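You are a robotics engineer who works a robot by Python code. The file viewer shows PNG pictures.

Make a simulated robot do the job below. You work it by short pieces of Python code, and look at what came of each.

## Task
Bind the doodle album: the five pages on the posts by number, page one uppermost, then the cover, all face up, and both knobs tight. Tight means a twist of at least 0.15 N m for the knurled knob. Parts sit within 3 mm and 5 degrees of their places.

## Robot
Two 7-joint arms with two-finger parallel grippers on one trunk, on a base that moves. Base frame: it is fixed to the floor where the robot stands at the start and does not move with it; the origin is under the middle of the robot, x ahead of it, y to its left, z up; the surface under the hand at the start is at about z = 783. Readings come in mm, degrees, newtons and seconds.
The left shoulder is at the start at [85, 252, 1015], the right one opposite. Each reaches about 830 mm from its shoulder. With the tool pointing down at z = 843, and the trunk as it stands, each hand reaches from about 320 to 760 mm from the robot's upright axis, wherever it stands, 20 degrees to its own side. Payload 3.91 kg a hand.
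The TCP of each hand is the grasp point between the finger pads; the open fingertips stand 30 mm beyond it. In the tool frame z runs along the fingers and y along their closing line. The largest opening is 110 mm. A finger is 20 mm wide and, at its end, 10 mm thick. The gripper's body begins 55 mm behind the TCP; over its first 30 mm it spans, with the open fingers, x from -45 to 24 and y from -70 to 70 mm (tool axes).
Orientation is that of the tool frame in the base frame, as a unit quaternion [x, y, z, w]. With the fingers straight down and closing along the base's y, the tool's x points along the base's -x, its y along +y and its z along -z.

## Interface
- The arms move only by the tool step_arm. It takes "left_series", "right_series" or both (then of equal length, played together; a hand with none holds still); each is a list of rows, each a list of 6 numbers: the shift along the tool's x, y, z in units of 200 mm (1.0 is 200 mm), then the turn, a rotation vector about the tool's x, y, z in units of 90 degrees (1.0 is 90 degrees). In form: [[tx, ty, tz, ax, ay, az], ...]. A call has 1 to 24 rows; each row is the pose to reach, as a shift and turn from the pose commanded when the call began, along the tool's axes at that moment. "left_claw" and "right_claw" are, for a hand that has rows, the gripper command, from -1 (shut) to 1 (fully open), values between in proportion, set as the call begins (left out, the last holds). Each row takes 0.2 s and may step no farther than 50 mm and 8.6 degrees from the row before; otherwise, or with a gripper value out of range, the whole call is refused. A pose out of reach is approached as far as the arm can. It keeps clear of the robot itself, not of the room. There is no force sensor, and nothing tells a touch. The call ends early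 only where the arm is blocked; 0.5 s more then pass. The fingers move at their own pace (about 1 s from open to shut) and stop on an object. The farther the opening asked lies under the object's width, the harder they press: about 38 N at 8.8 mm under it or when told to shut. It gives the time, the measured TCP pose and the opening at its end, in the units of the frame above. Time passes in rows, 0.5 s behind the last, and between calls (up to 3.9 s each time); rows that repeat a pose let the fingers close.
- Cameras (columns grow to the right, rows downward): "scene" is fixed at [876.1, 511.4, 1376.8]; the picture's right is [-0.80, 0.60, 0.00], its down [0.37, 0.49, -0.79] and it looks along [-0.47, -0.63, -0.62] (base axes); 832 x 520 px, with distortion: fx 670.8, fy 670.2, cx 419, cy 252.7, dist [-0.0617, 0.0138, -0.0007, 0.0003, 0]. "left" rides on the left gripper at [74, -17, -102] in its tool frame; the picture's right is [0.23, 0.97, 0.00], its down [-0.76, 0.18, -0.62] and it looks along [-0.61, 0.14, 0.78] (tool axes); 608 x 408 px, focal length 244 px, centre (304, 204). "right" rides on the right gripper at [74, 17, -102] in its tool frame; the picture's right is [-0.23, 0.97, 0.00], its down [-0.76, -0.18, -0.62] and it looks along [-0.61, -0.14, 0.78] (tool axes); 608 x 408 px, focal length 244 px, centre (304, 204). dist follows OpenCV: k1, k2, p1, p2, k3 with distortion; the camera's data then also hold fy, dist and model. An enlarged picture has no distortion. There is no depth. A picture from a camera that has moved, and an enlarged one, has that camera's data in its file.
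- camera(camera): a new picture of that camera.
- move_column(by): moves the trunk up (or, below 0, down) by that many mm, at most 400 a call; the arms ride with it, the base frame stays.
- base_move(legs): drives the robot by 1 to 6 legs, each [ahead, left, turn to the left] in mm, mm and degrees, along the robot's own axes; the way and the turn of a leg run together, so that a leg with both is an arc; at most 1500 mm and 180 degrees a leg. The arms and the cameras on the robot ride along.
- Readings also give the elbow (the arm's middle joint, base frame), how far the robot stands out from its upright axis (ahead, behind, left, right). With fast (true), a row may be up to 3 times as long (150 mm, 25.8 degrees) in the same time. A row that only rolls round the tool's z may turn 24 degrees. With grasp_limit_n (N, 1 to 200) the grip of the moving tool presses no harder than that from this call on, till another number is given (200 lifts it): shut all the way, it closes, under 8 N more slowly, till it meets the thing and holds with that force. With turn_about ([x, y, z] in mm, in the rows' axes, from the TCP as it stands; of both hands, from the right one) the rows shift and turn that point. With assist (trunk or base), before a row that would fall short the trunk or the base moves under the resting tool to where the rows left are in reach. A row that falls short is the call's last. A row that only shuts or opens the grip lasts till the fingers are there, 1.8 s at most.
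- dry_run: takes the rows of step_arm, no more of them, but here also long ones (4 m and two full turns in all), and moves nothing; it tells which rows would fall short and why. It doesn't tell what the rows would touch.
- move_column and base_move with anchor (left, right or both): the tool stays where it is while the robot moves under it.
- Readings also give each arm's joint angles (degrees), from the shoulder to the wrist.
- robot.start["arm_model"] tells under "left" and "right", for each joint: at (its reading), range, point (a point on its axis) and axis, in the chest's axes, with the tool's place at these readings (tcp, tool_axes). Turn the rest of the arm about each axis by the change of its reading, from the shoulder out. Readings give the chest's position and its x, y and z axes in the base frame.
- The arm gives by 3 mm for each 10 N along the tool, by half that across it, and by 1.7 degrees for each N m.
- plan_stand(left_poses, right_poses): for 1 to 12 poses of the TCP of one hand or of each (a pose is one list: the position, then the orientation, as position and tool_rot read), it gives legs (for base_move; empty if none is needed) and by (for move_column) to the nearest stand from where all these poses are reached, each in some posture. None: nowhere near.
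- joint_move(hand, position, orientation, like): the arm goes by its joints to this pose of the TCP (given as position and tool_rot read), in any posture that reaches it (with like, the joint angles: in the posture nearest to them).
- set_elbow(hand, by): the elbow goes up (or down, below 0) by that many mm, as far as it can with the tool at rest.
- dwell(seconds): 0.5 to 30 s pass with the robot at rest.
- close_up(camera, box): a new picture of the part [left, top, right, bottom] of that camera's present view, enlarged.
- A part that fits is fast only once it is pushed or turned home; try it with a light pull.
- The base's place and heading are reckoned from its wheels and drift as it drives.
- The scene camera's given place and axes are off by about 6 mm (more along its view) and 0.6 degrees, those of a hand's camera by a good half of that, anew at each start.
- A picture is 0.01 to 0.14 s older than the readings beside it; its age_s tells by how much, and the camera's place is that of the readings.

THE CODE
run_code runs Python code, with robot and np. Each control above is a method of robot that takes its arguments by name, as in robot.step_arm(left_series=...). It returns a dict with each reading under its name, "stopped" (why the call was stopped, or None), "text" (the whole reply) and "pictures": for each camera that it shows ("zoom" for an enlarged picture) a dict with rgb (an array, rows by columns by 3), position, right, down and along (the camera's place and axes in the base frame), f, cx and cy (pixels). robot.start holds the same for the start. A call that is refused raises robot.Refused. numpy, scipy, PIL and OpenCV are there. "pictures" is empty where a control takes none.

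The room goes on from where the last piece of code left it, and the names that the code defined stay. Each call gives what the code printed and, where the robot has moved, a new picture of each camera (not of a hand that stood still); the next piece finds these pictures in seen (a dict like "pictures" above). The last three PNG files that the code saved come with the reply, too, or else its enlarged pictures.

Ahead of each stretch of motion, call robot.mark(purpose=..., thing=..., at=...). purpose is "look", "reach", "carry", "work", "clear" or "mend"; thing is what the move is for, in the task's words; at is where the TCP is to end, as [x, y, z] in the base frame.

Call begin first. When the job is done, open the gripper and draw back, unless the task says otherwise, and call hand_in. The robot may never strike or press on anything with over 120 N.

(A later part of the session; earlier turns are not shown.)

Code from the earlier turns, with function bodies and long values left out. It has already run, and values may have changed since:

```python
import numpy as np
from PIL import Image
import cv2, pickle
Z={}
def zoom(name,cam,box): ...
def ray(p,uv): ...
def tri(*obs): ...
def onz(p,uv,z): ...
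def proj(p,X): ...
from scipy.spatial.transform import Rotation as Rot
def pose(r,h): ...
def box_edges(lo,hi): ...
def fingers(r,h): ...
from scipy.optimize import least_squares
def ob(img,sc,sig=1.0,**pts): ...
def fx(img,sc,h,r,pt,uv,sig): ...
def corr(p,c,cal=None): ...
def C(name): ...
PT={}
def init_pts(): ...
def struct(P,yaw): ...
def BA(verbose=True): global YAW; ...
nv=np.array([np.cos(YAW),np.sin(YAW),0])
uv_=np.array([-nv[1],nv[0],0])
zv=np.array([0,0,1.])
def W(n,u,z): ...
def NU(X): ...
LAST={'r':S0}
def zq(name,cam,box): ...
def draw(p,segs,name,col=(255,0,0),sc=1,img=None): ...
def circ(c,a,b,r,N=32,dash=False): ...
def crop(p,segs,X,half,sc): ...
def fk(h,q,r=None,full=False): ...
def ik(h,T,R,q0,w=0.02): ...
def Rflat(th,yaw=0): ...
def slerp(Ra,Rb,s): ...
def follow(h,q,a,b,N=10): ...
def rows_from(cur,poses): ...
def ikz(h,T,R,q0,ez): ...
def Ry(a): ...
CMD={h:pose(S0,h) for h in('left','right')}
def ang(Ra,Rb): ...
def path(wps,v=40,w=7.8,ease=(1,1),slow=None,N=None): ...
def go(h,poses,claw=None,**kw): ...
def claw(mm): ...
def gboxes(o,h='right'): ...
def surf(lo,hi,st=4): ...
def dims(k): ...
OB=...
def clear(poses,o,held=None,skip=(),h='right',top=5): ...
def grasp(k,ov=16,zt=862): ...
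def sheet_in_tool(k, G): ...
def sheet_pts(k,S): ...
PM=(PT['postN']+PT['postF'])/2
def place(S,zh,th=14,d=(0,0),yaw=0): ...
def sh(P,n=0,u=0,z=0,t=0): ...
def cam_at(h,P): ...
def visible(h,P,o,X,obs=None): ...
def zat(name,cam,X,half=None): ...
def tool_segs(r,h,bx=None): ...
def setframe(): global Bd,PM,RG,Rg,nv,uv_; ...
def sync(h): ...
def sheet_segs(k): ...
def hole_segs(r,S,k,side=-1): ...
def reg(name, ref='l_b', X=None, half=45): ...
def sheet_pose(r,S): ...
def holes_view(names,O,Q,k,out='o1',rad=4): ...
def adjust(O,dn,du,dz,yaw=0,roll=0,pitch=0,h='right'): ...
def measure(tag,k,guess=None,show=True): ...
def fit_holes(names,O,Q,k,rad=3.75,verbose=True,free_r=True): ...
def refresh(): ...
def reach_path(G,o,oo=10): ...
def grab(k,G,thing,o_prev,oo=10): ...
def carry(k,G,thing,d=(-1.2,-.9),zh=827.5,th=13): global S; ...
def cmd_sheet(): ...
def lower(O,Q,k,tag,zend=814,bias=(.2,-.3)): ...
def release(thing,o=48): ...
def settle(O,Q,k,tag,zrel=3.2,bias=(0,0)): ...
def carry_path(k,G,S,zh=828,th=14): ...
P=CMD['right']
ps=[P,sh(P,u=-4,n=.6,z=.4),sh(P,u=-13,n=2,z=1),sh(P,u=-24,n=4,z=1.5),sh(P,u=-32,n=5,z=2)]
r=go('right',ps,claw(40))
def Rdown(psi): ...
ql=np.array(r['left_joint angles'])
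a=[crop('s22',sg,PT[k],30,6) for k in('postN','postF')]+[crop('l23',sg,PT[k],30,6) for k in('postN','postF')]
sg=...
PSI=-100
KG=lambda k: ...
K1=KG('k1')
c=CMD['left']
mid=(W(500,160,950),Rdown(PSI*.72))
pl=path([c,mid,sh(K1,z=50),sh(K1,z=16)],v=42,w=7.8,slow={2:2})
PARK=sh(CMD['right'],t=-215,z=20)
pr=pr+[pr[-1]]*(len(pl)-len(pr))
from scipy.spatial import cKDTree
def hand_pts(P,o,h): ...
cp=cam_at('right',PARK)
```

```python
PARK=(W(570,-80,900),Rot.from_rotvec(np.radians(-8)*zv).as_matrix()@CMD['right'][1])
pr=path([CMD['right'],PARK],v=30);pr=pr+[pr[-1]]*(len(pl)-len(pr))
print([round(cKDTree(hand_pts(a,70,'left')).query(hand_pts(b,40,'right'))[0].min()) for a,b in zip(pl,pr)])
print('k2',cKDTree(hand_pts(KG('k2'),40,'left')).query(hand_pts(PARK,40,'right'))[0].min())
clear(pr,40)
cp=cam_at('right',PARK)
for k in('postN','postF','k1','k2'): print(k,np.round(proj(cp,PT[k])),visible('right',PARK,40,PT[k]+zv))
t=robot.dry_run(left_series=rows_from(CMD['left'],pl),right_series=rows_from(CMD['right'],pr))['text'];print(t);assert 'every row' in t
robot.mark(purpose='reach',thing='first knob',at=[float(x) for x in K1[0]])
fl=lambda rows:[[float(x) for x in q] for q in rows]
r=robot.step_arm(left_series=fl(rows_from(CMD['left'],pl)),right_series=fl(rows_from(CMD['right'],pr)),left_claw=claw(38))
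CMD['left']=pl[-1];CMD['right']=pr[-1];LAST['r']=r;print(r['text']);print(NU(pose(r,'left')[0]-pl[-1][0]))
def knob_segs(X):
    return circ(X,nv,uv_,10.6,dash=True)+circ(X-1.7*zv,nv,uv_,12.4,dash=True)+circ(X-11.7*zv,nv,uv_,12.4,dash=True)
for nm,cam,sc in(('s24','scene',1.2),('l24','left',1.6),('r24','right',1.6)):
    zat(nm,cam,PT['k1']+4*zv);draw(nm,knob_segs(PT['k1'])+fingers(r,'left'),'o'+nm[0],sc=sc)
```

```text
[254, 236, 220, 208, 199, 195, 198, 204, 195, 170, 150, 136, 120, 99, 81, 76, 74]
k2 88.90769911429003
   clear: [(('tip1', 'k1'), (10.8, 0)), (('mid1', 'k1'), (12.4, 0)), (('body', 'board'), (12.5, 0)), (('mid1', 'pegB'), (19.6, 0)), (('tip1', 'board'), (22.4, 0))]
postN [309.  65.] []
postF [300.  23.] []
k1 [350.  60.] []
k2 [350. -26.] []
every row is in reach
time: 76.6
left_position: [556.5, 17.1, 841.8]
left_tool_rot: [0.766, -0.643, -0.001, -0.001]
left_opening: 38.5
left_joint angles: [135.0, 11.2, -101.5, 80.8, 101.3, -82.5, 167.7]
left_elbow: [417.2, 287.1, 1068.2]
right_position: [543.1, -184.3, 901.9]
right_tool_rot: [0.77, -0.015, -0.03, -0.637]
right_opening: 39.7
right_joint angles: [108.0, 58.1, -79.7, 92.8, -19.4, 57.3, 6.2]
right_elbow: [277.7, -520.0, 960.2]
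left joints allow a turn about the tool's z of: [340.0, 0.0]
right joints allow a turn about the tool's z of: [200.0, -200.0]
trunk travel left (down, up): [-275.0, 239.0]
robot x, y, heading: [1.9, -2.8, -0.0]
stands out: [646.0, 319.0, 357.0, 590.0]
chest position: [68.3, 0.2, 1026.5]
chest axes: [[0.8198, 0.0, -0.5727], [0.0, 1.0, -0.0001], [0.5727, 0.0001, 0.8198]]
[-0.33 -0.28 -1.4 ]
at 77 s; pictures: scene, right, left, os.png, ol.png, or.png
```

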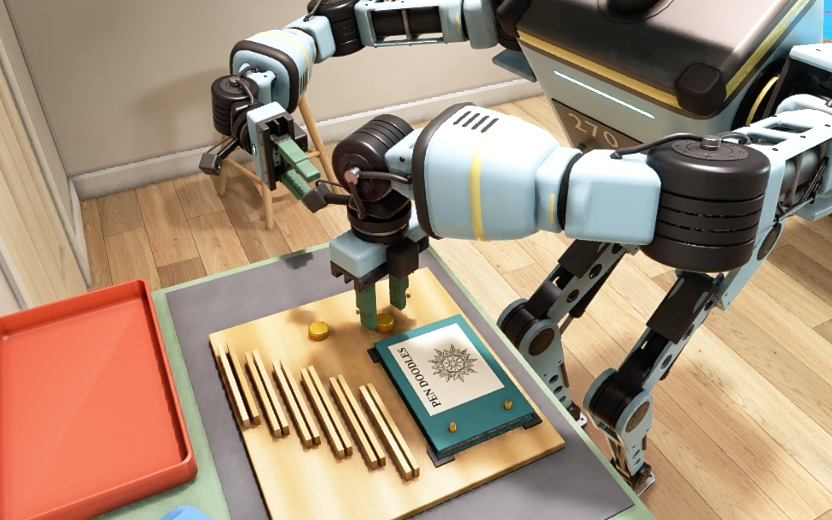

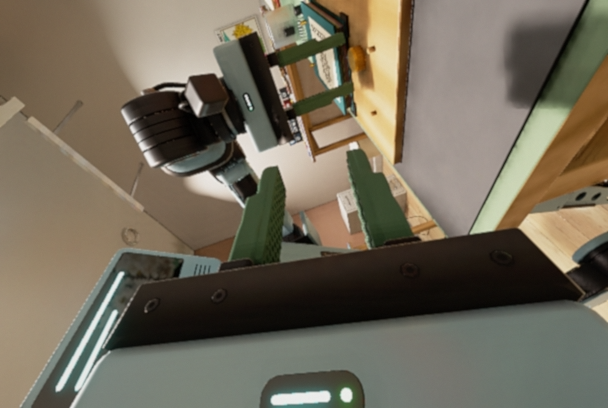

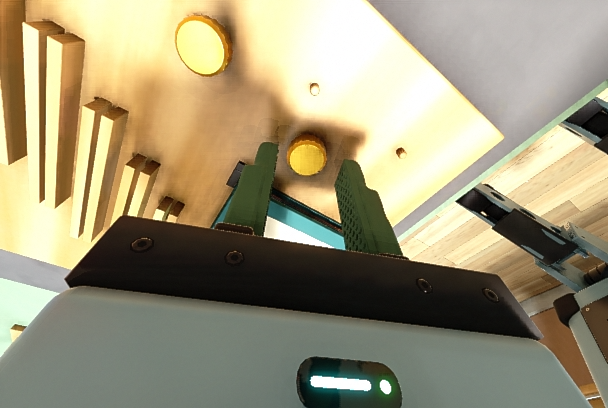

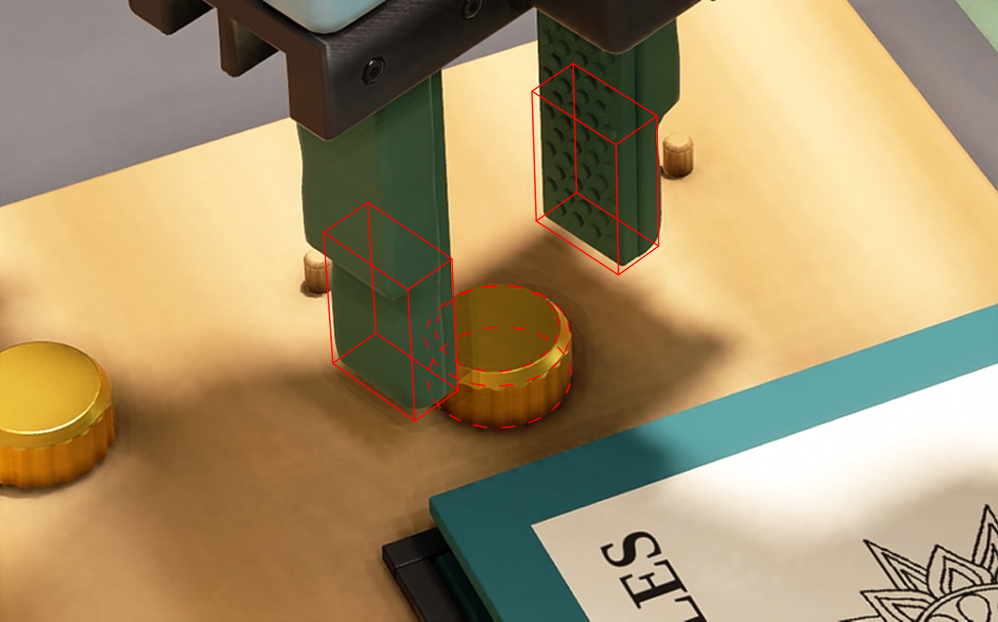

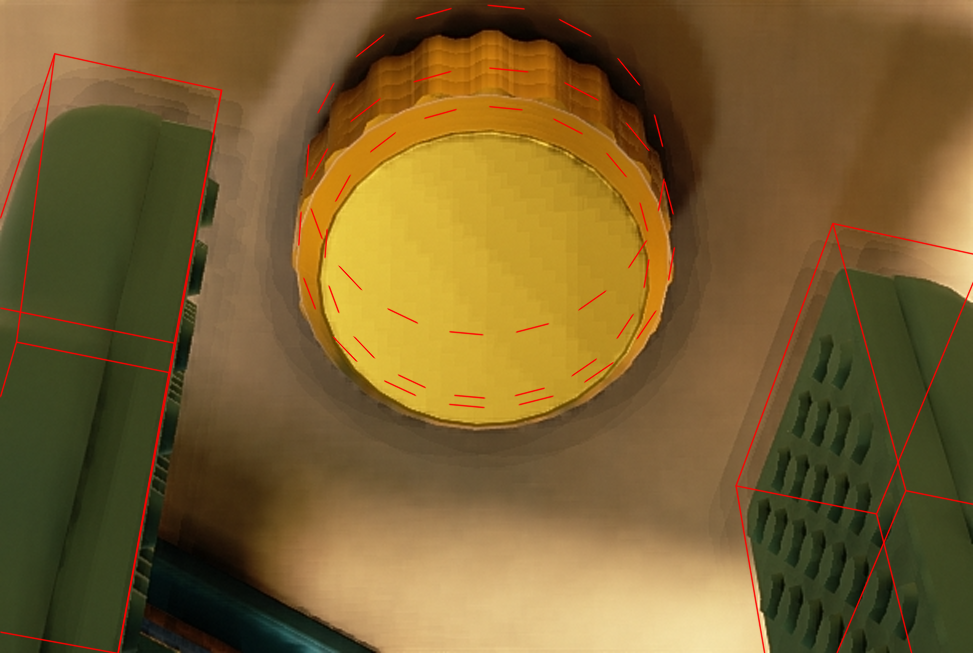

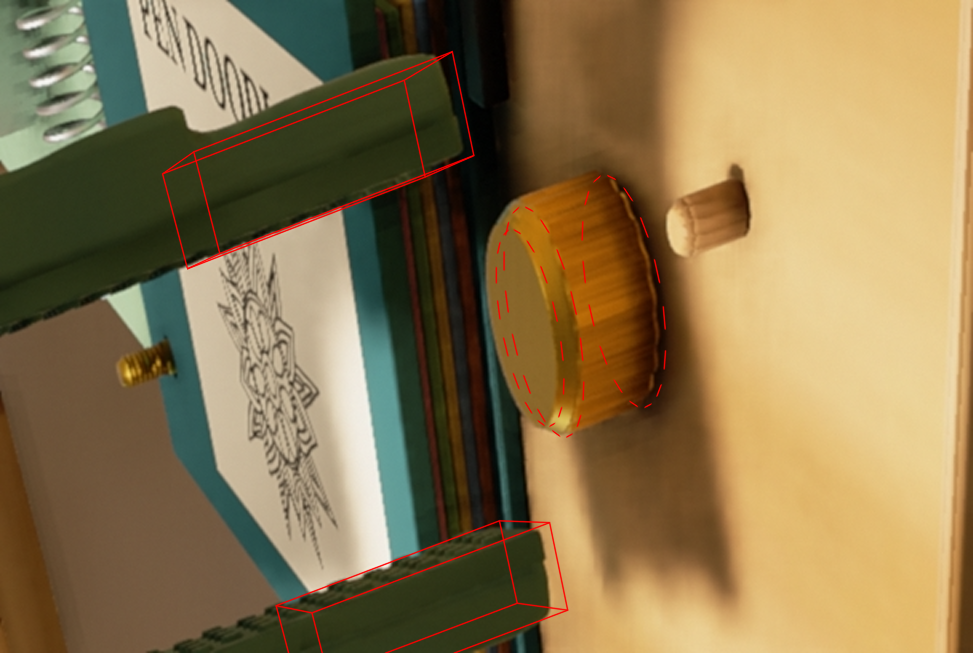

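```python
r=go('left',path([CMD['left'],K1],N=3))
r=go('left',[K1],-1,grasp_limit_n=20)
for nm,cam,sc in(('s25','scene',1.2),('l25','left',1.6),('r25','right',1.6)):
    zat(nm,cam,PT['k1']-(2 if cam!='left' else 0)*zv);draw(nm,knob_segs(PT['k1']),'o'+nm[0],sc=sc)
```

```text
left 3 rows t 77.6 stopped None at [543.08 121.18 827.  ] err [-0.44 -1.31 -0.2 ] [-0.07 -0.09  0.02] open 38.5 q [133.5, 11.0, -102.0, 80.5, 100.1, -81.4, 167.8] elbow [409.6, 287.3, 1059.0]
left 1 rows t 78.7 stopped None at [543.08 121.18 827.1 ] err [-0.44 -1.31 -0.1 ] [-0.07 -0.09  0.02] open 23.8 q [133.5, 11.0, -102.0, 80.6, 100.1, -81.4, 167.8] elbow [409.6, 287.3, 1059.0]
at 79 s; pictures: scene, left, os.png, ol.png, or.png
```

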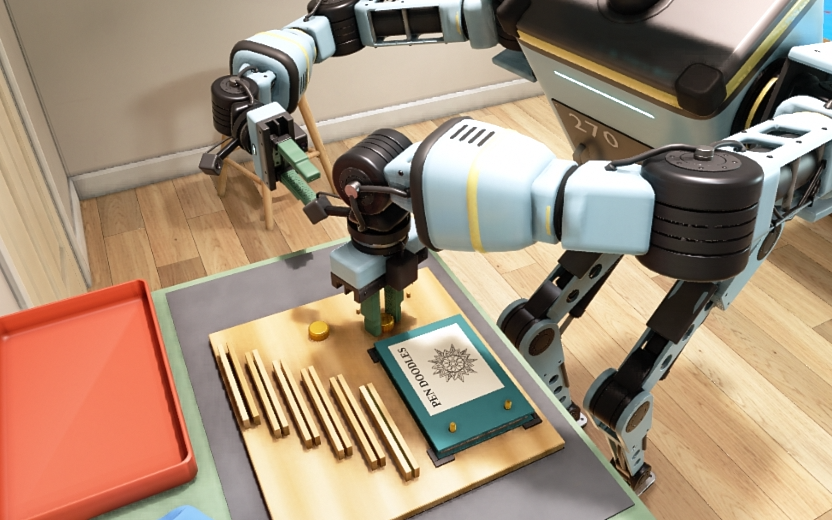

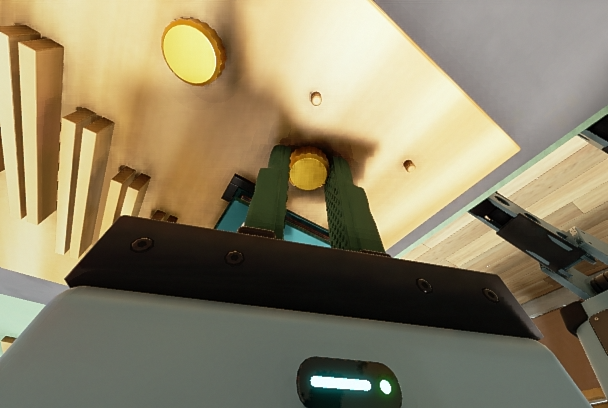

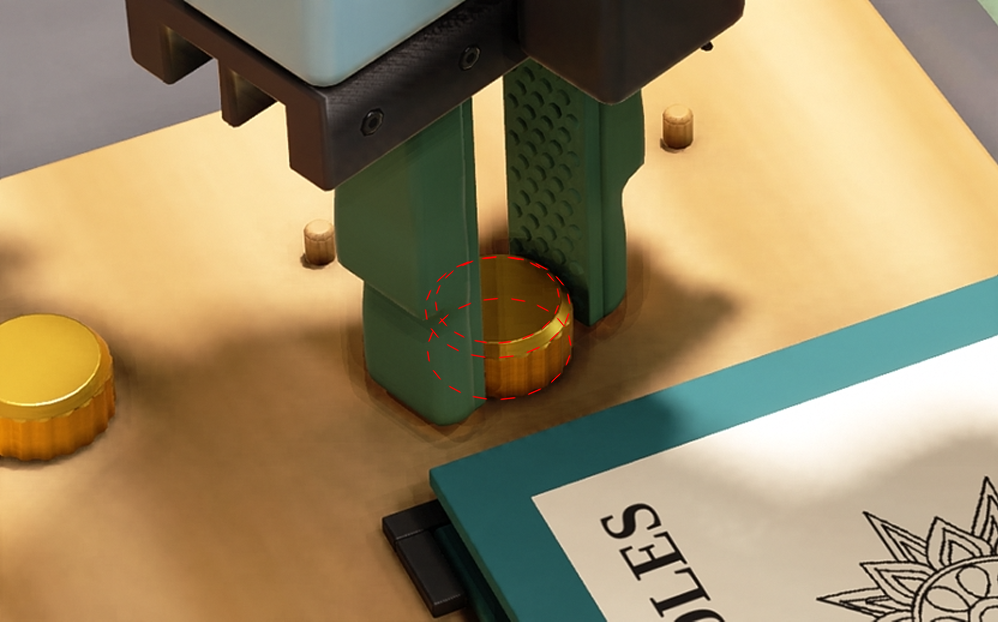

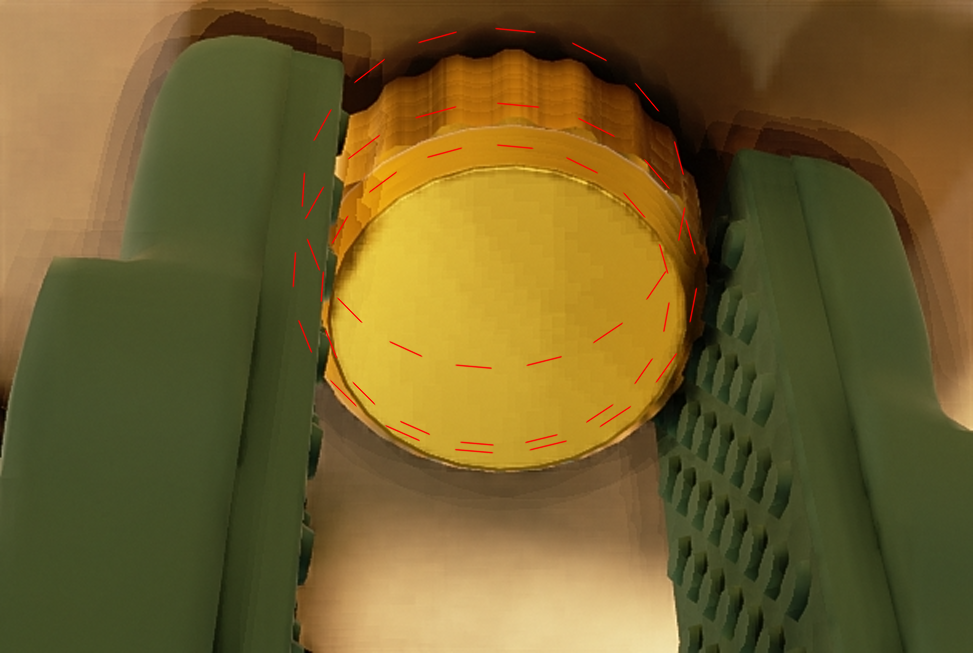

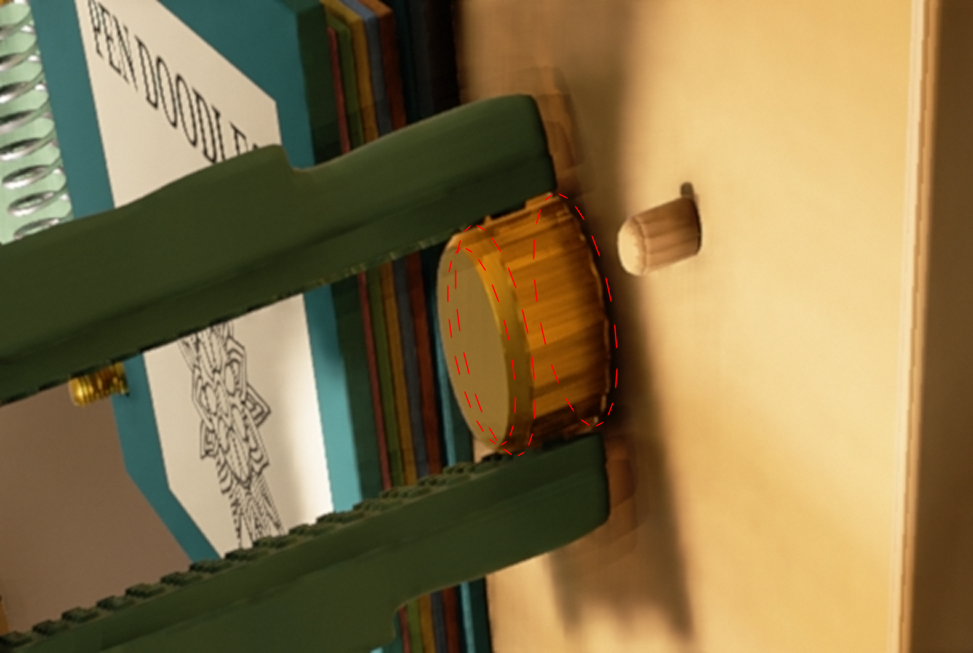

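```python
def tool_cam(name,h='left'):
    q=dict(Z[name]);c=cam_at(h,(np.zeros(3),np.eye(3)))
    for k in('position','right','down','along'): q[k]=c[k]
    return q
tc=tool_cam('l25');e=23.8/2+.8
pr_=proj(tc,np.array([[10,-e,30],[10,e,30]]));ob_=np.array([[342,60],[738,150]])/1.6;print(pr_,ob_,ob_-pr_)
dsh=(ob_-pr_).mean(0)
for zt in(19.9,20.4,20.9): print(zt,onz(tc,np.array([507,317])/1.6,zt),onz(tc,np.array([507,317])/1.6-dsh,zt))
t,R=pose(r,'left');print('by reading',R.T@(PT['k1']-t),'by command',K1[1].T@(PT['k1']-K1[0]))
draw('s25',fingers(r,'left'),'o1',sc=1.5)
PNo=(np.r_[PT['postN'][:2],827.2+(822.1+3-794.7)],K1[1]);print(NU(PNo[0]))
def knob_carry(K,Pn):
    D=Pn[0]-K[0];top=Pn[0][2]+14
    return path([K,sh(K,z=14),(np.r_[(K[0]+.12*D)[:2],top-3],K[1]),(np.r_[(K[0]+.88*D)[:2],top],K[1]),sh(Pn,z=6),Pn],v=36,slow={0:2.5,4:4})
p=knob_carry(K1,PNo)
for P in p: print(NU(P[0]))
clear(p,25,surf([-12.5,-12.5,20.4],[12.5,12.5,32.5]),skip=('k1','board'),h='left')
print(robot.dry_run(left_series=rows_from(CMD['left'],p+[(PNo[0]-8*zv,Rdown(PSI+a)) for a in range(60,330,60)]+[(PNo[0]-8*zv,Rdown(PSI+320))]))['text'])
```

```text
[[213.23047402  37.13288445]
 [462.74102463  90.11861712]] [[213.75  37.5 ]
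 [461.25  93.75]] [[ 0.51952598  0.36711555]
 [-1.49102463  3.63138288]]
19.9 [ 0.5 -0.2 19.9] [ 0.7 -0.2 19.9]
20.4 [ 0.2 -0.1 20.4] [ 0.4 -0.1 20.4]
20.9 [-0.1  0.  20.9] [ 0.1 -0.  20.9]
by reading [-1.03924505 -0.90521744 20.69165531] by command [ 0.          0.         20.79118601]
[481.57 308.39 857.6 ]
[543.52 122.5  832.94]
[543.07 123.83 847.66]
[535.99 145.07 868.62]
[525.93 175.27 870.08]
[515.86 205.49 870.89]
[505.79 235.72 871.34]
[495.71 265.95 871.56]
[485.67 296.09 870.34]
[481.57 308.39 860.79]
[481.57 308.39 857.6 ]
   clear: [(('held', 'postN'), (3.0, 9)), (('tip1', 'postN'), (9.9, 9)), (('tip-1', 'postN'), (10.6, 9)), (('held', 'stack'), (12.8, 9)), (('tip-1', 'album'), (13.9, 0))]
left hand would fall short: row 14, 15, 16 (row 14: joint 3, 7 at its end (1 is at the shoulder); short by 2.0 mm and 92.0 degrees; another posture of the arm reaches the last pose; with assist the robot looks for a place from which the rows are in reach)
at 79 s; pictures: scene, o1.png
```

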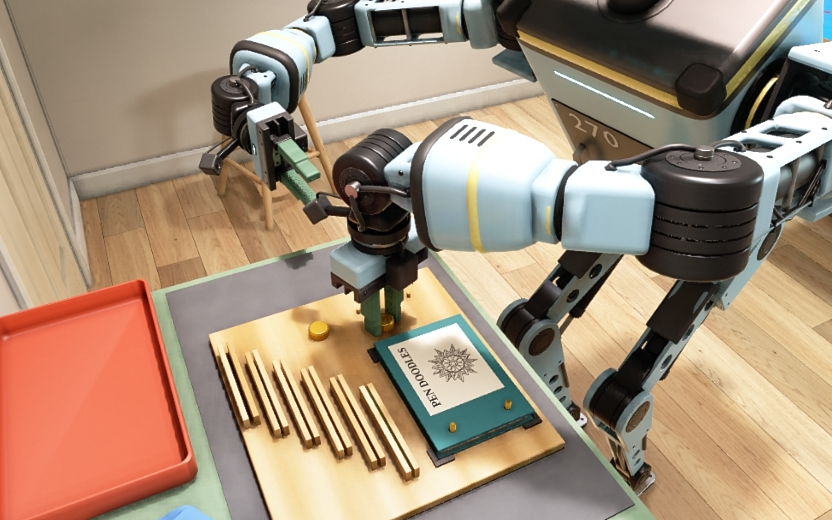

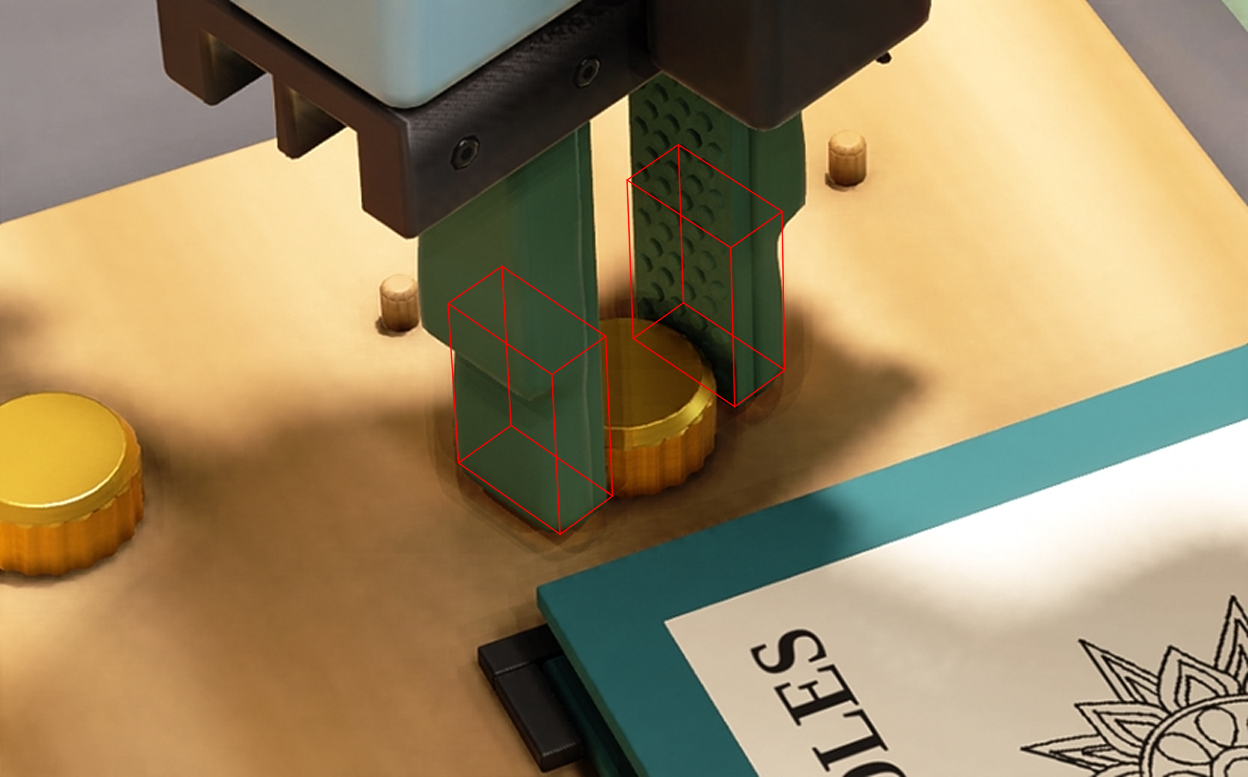

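```python
zat('rp','right',PM-3*zv)
def knob_carry(K,Pn):
    D=Pn[0]-K[0];top=Pn[0][2]+12
    return path([K,sh(K,z=16),(np.r_[(K[0]+.12*D)[:2],top-3],K[1]),(np.r_[(K[0]+.88*D)[:2],top],K[1]),sh(Pn,z=6),Pn],v=36,slow={0:3.5,3:1.5,4:6})
p=knob_carry(K1,PNo)
print([list(NU(P[0])) for P in p[:4]],len(p))
robot.mark(purpose='carry',thing='first knob',at=[float(x) for x in PNo[0]])
r=go('left',p)
def knob_look(tag,X,post):
    for nm,cam,sc in(('s'+tag,'scene',1.5),('r'+tag,'right',2),('l'+tag,'left',1.2)):
        zat(nm,cam,X-6*zv);draw(nm,knob_segs(X)+circ(post,nv,uv_,2,dash=True)+circ(post-10*zv,nv,uv_,3,dash=True),'o'+nm[0],sc=sc)
KX=CMD['left'][0]-20.8*zv
knob_look('26',KX,PT['postN'])
```

```text
[[np.float64(543.52), np.float64(122.5), np.float64(831.42)], [np.float64(543.52), np.float64(122.5), np.float64(839.38)], [np.float64(540.15), np.float64(132.61), np.float64(860.2)], [np.float64(530.33), np.float64(162.08), np.float64(867.53)]] 11
left 11 rows t 81.2 stopped None at [480.83 307.06 856.5 ] err [-0.73 -1.33 -1.1 ] [ 0.01 -0.16  0.18] open 23.4 q [138.7, 42.5, -103.1, 102.3, 99.1, -84.4, 158.1] elbow [343.9, 454.2, 1073.5]
at 81 s; pictures: scene, left, os.png, or.png, ol.png
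```

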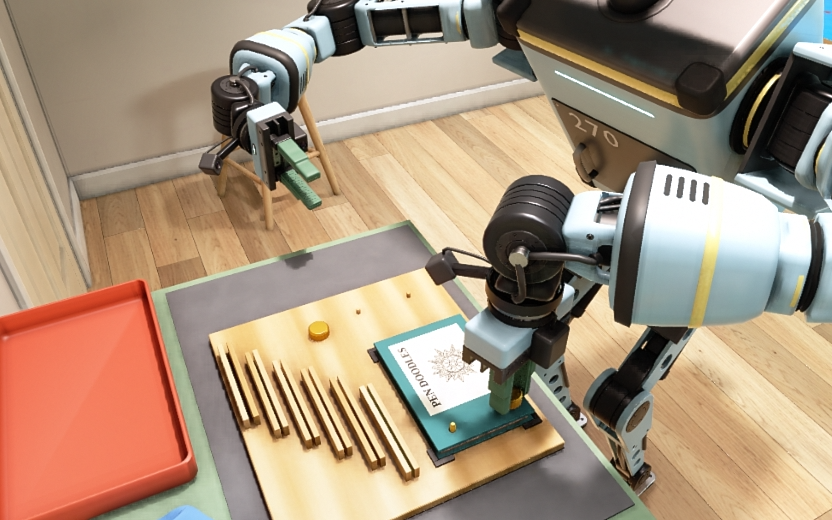

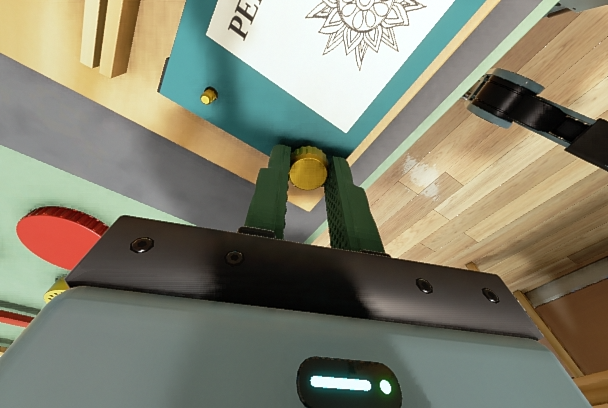

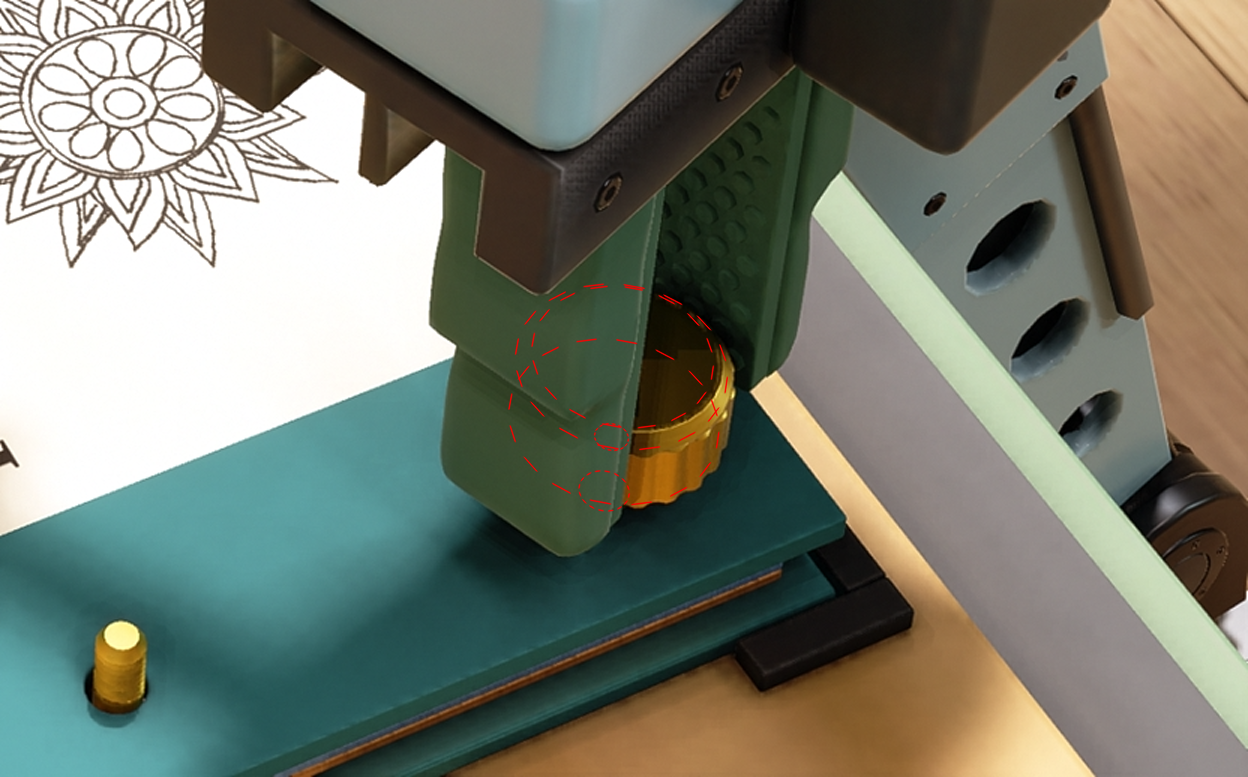

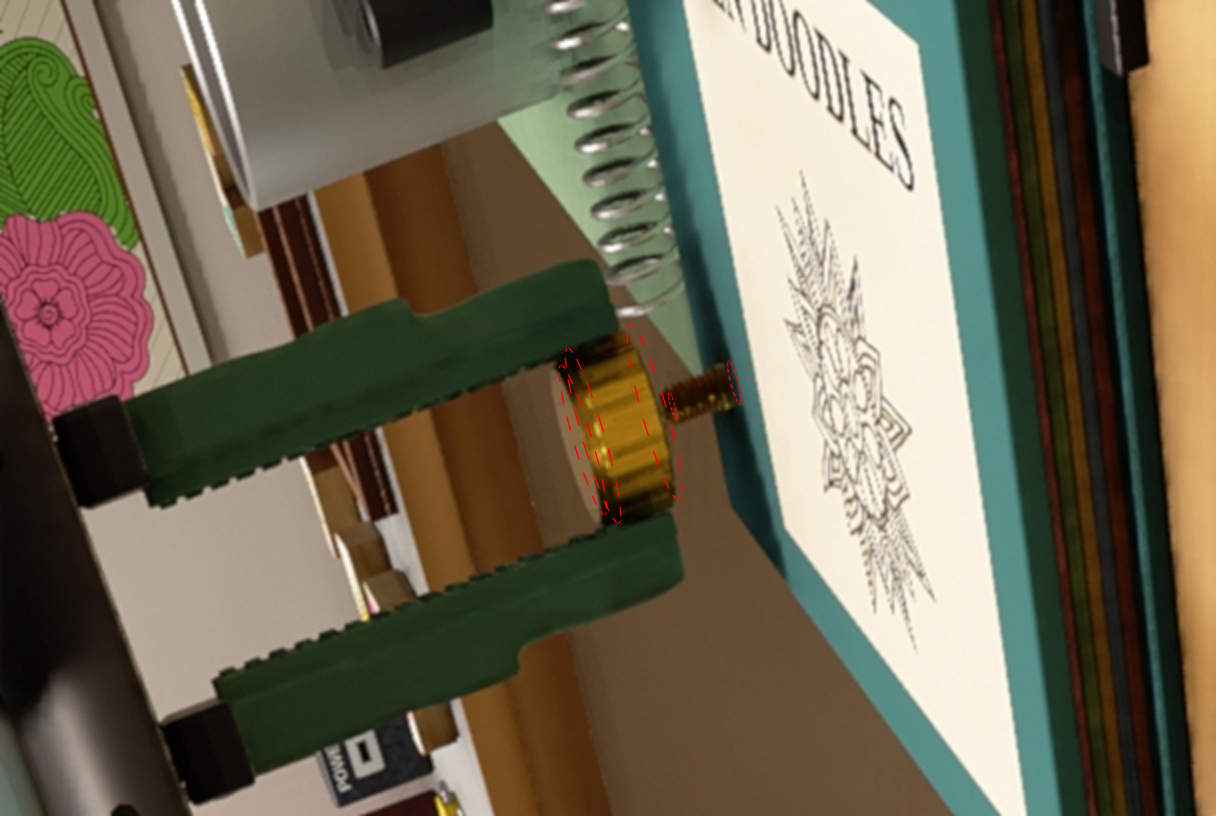

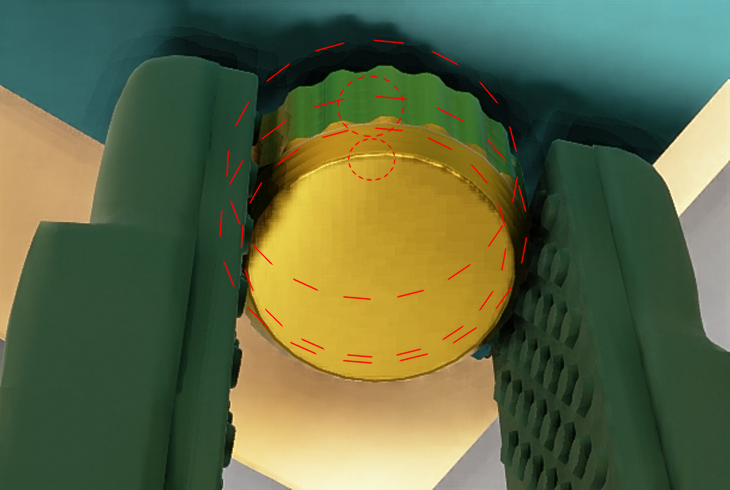

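```python
LAB={'labF':onz(C('s22'),np.array([183,361])/1.5,812.25),'labN':onz(C('s22'),np.array([832,104])/1.5,812.25)}
print({k:NU(v) for k,v in LAB.items()})
def tiles(items,name,half=25,sc=8,cols=3):
    a=[]
    for nm,cam,X in items:
        zat(nm,cam,X);p=C(nm);uv=proj(p,X);print(nm,np.round(uv,1))
        im=cv2.resize(p['rgb'],None,fx=sc,fy=sc,interpolation=cv2.INTER_CUBIC)
        t=cv2.getRectSubPix(im,(2*half*sc,2*half*sc),(float(uv[0]*sc-.5),float(uv[1]*sc-.5))).copy();c=half*sc
        cv2.drawMarker(t,(c,c),(255,0,0),cv2.MARKER_CROSS,24,1);a.append(t)
    while len(a)%cols: a.append(a[0]*0)
    Image.fromarray(np.vstack([np.hstack(a[i:i+cols]) for i in range(0,len(a),cols)])).save(name+'.png')
tiles([('la','left',PT['postF']),('lb','left',LAB['labF']),('lc','left',LAB['labN']),('sa','scene',PT['postF']),('sb','scene',LAB['labF']),('ra','right',PT['postF'])],'o1',half=40,sc=5)
im=crop('r26',knob_segs(KX)+circ(PT['postN']-10*zv,nv,uv_,3,dash=True)+circ(PT['postN']-2*zv,nv,uv_,3,dash=True),KX-10*zv,70,6);Image.fromarray(im).save('o2.png')
im=crop('s26',knob_segs(KX),KX-6*zv,100,4);Image.fromarray(im).save('o3.png')
```

```text
{'labF': array([559.78, 282.67, 812.2 ]), 'labN': array([469.61, 282.89, 812.2 ])}
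la [305.3 167.6]
lb [302.  157.8]
lc [317.6 175.7]
sa [417.5 258.8]
sb [417.1 260. ]
ra [310.8 141.2]
at 81 s; pictures: o1.png, o2.png, o3.png
```

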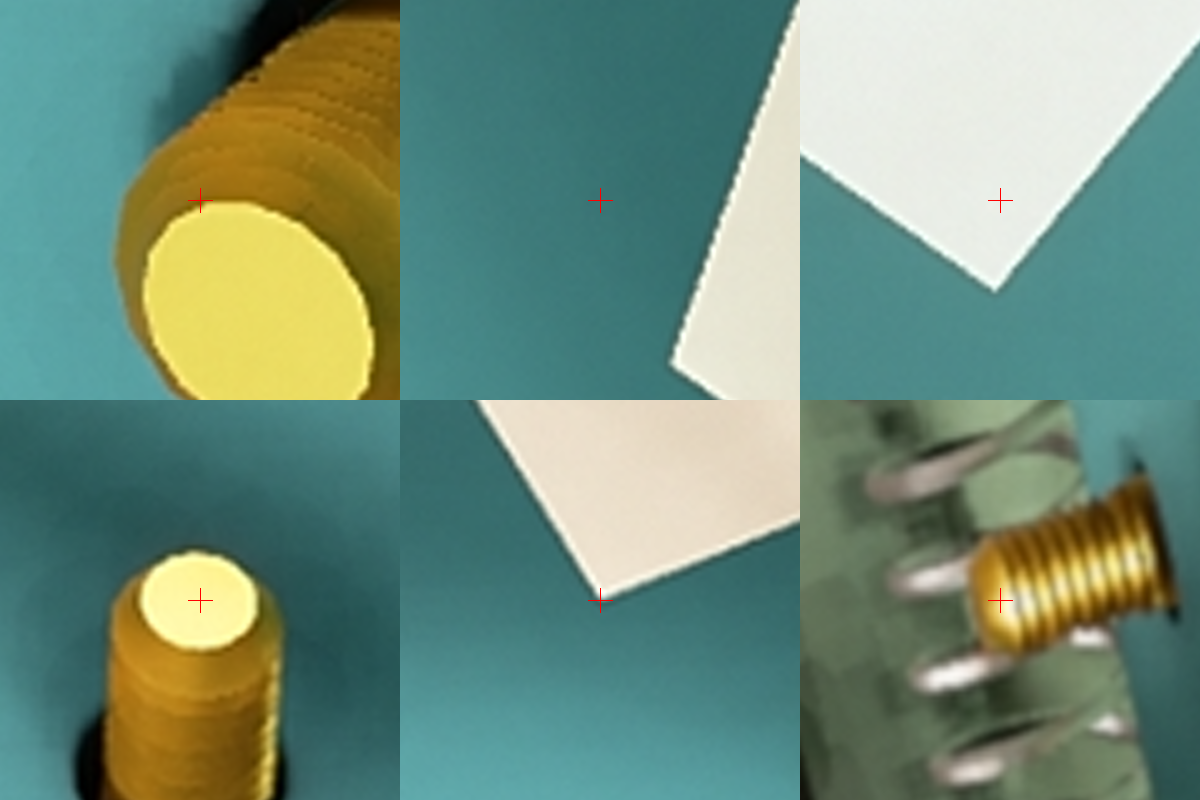

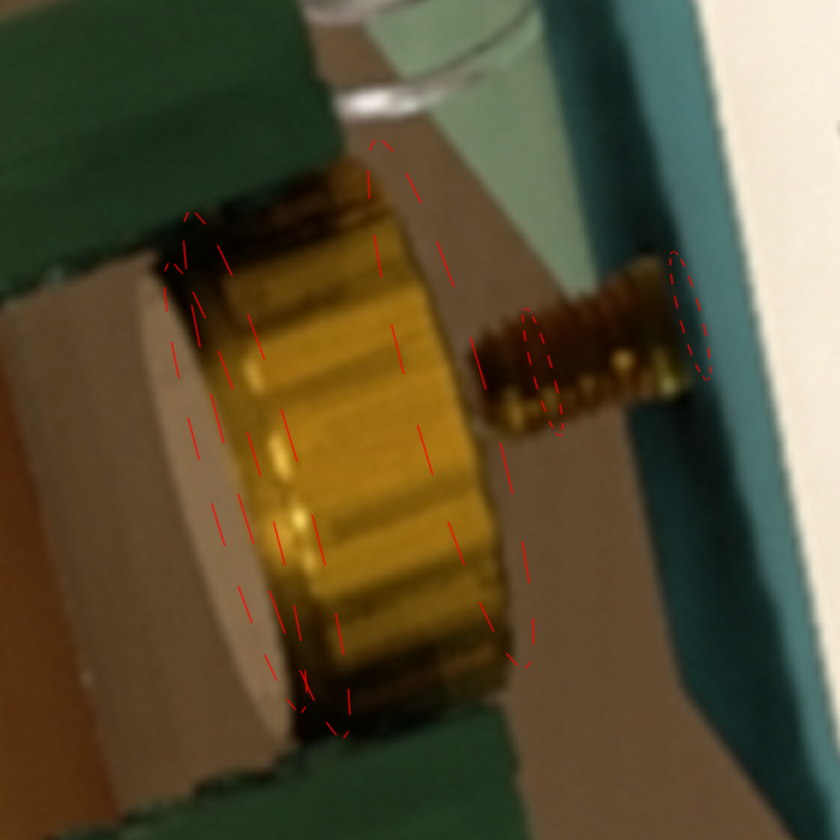

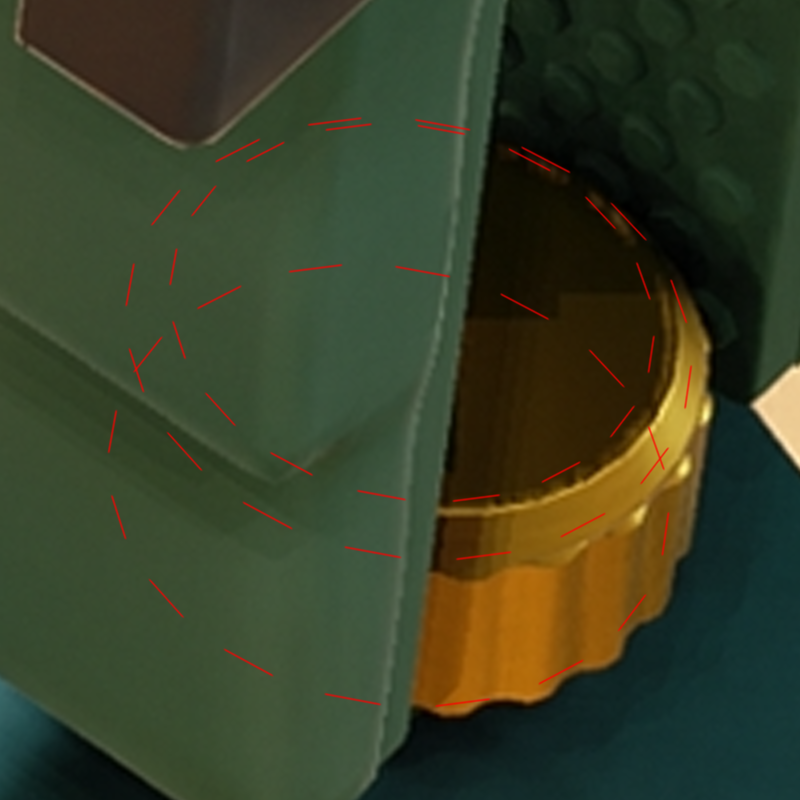

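```python
def solve_shift(items):
    def f(d): return np.concatenate([proj(C(nm),X-W(*d))-(proj(C(nm),X)+np.array(o)) for nm,X,o in items])
    s=least_squares(f,np.zeros(3));return s.x,s.fun
dcam,res_=solve_shift([('la',PT['postF'],(11.6,22.6)),('lb',LAB['labF'],(14.2,32.6)),('lc',LAB['labN'],(-.8,18.2))]);print(dcam,res_)
p=C('l26');p['position']=p['position']+W(*dcam)
kt=onz(tool_cam('l26'),np.array([381,268])/1.2,20.4);print('knob in tool',kt)
dist=np.linalg.norm(kt-tool_cam('l26')['position']);o_,d_=ray(p,np.array([381,268])/1.2)
print('left cam: knob top minus post',NU(o_+dist*d_-PT['postN']))
d2,res_=solve_shift([('s26',KX,(2,1.75)),('r26',KX,(-1.2,2))]);print('scene+right',NU(KX-W(*d2)-PT['postN']),res_)
```

```text
[ 1.46498438 -1.6904124   0.83932053] [ 0.85311965  1.00491176 -0.78084043 -0.33103609 -0.01043735 -0.75613757]
knob in tool [ 0.1  0.  20.4]
left cam: knob top minus post [-0.4  -0.05 14.66]
scene+right [-0.23  0.48 14.84] [ 0.66323418 -0.86218837  0.54611303 -1.5954632 ]
at 81 s; pictures: none, as the robot has not moved
```

```python
P=sh(CMD['left'],n=.4,u=-.1);r=go('left',[sh(P,z=-2),sh(P,z=-4.3),sh(P,z=-6)])
def rview(tag,post,out='o1'):
    zat('r'+tag,'right',post-3*zv);p=C('r'+tag);p['cx']+=RSH[0];p['cy']+=RSH[1]
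    KX=CMD['left'][0]-20.8*zv
    a=crop(p,knob_segs(KX)+circ(post-9.9*zv,nv,uv_,3.7,dash=True),post+2*zv,70,6)
    zat('s'+tag,'scene',post);b=crop('s'+tag,knob_segs(KX),post+2*zv,140,3)
    Image.fromarray(np.hstack([a,b])).save(out+'.png')
RSH=np.array([-3.4,1.2])
rview('27',PT['postN'])
```

```text
left 3 rows t 82.1 stopped None at [480.49 308.83 850.3 ] err [-1.48  0.54 -1.3 ] [-0.07 -0.09  0.02] open 23.4 q [138.0, 42.5, -103.3, 102.3, 98.5, -83.8, 158.0] elbow [341.8, 454.0, 1068.1]
at 82 s; pictures: scene, left, o1.png
```

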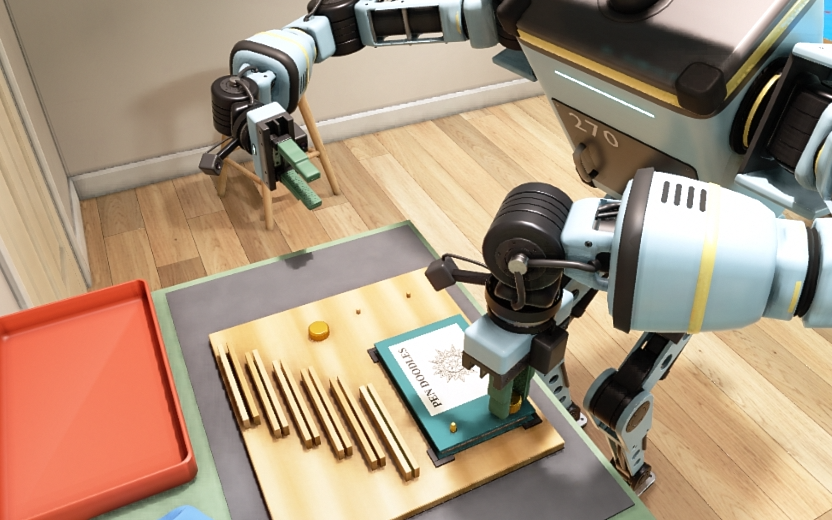

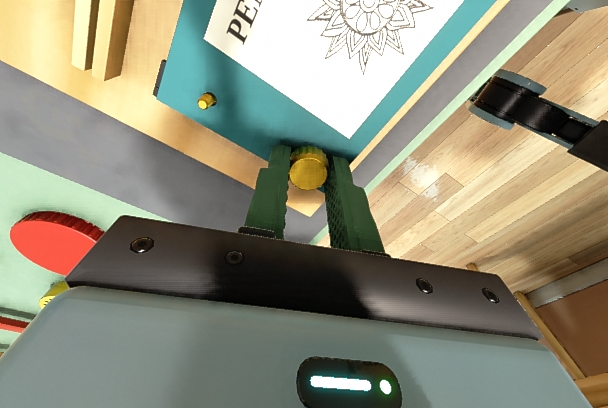

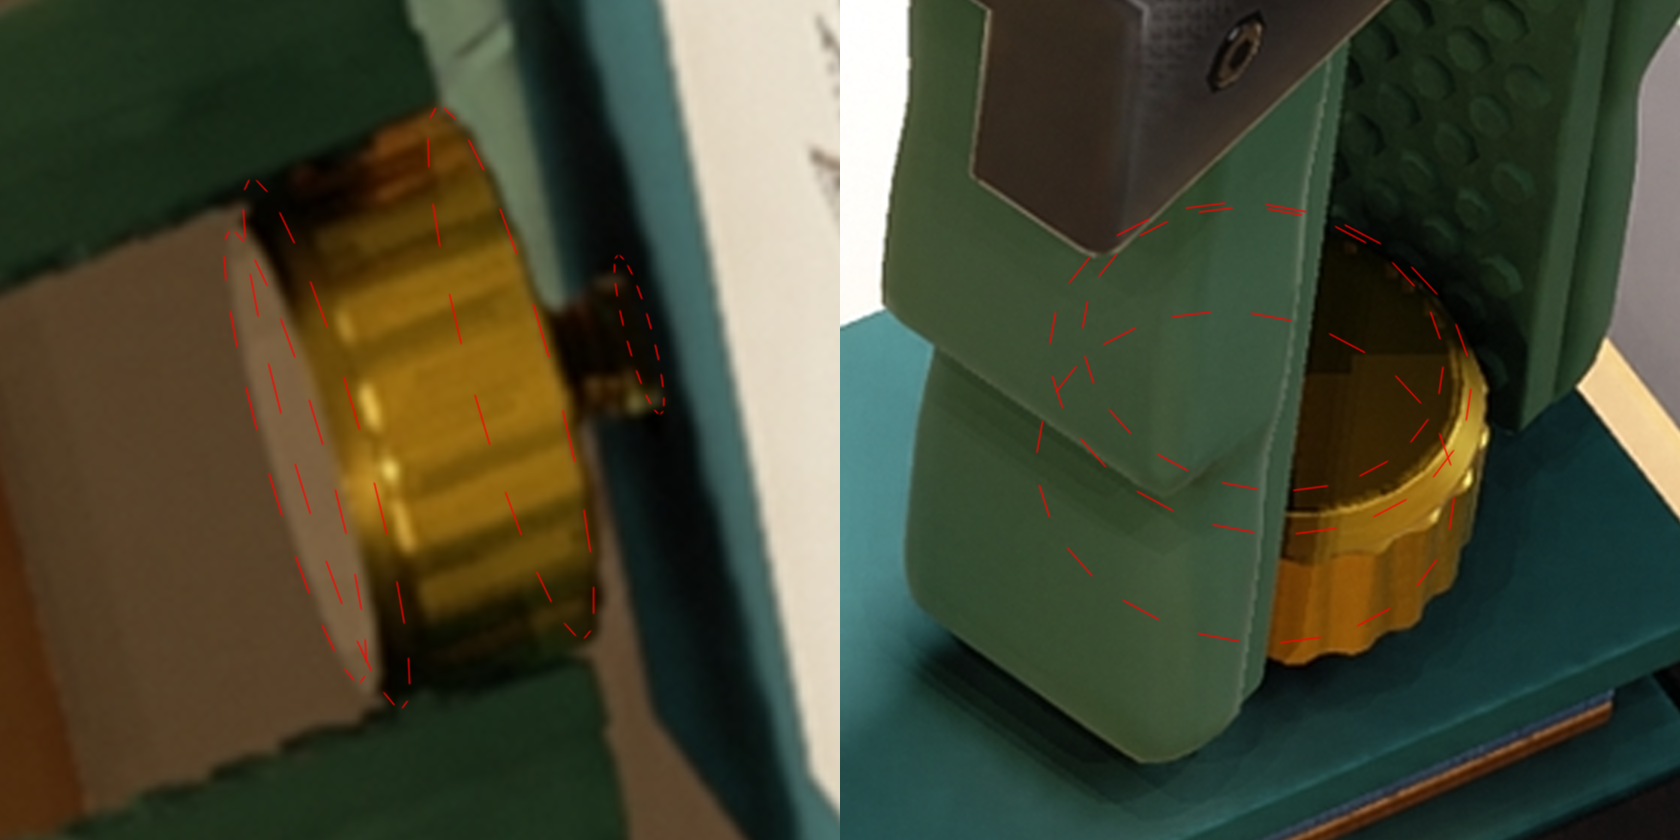

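```python
P=sh(CMD['left'],u=-.5);r=go('left',[sh(P,z=-2),sh(P,z=-4)])
rview('28',PT['postN'])
```

```text
left 2 rows t 82.7 stopped None at [480.78 307.86 848.6 ] err [-1.19  0.08  1.  ] [-0.07 -0.09  0.02] open 23.4 q [137.8, 42.5, -103.3, 102.2, 98.3, -83.7, 158.1] elbow [342.0, 456.7, 1067.4]
at 83 s; pictures: scene, o1.png
```

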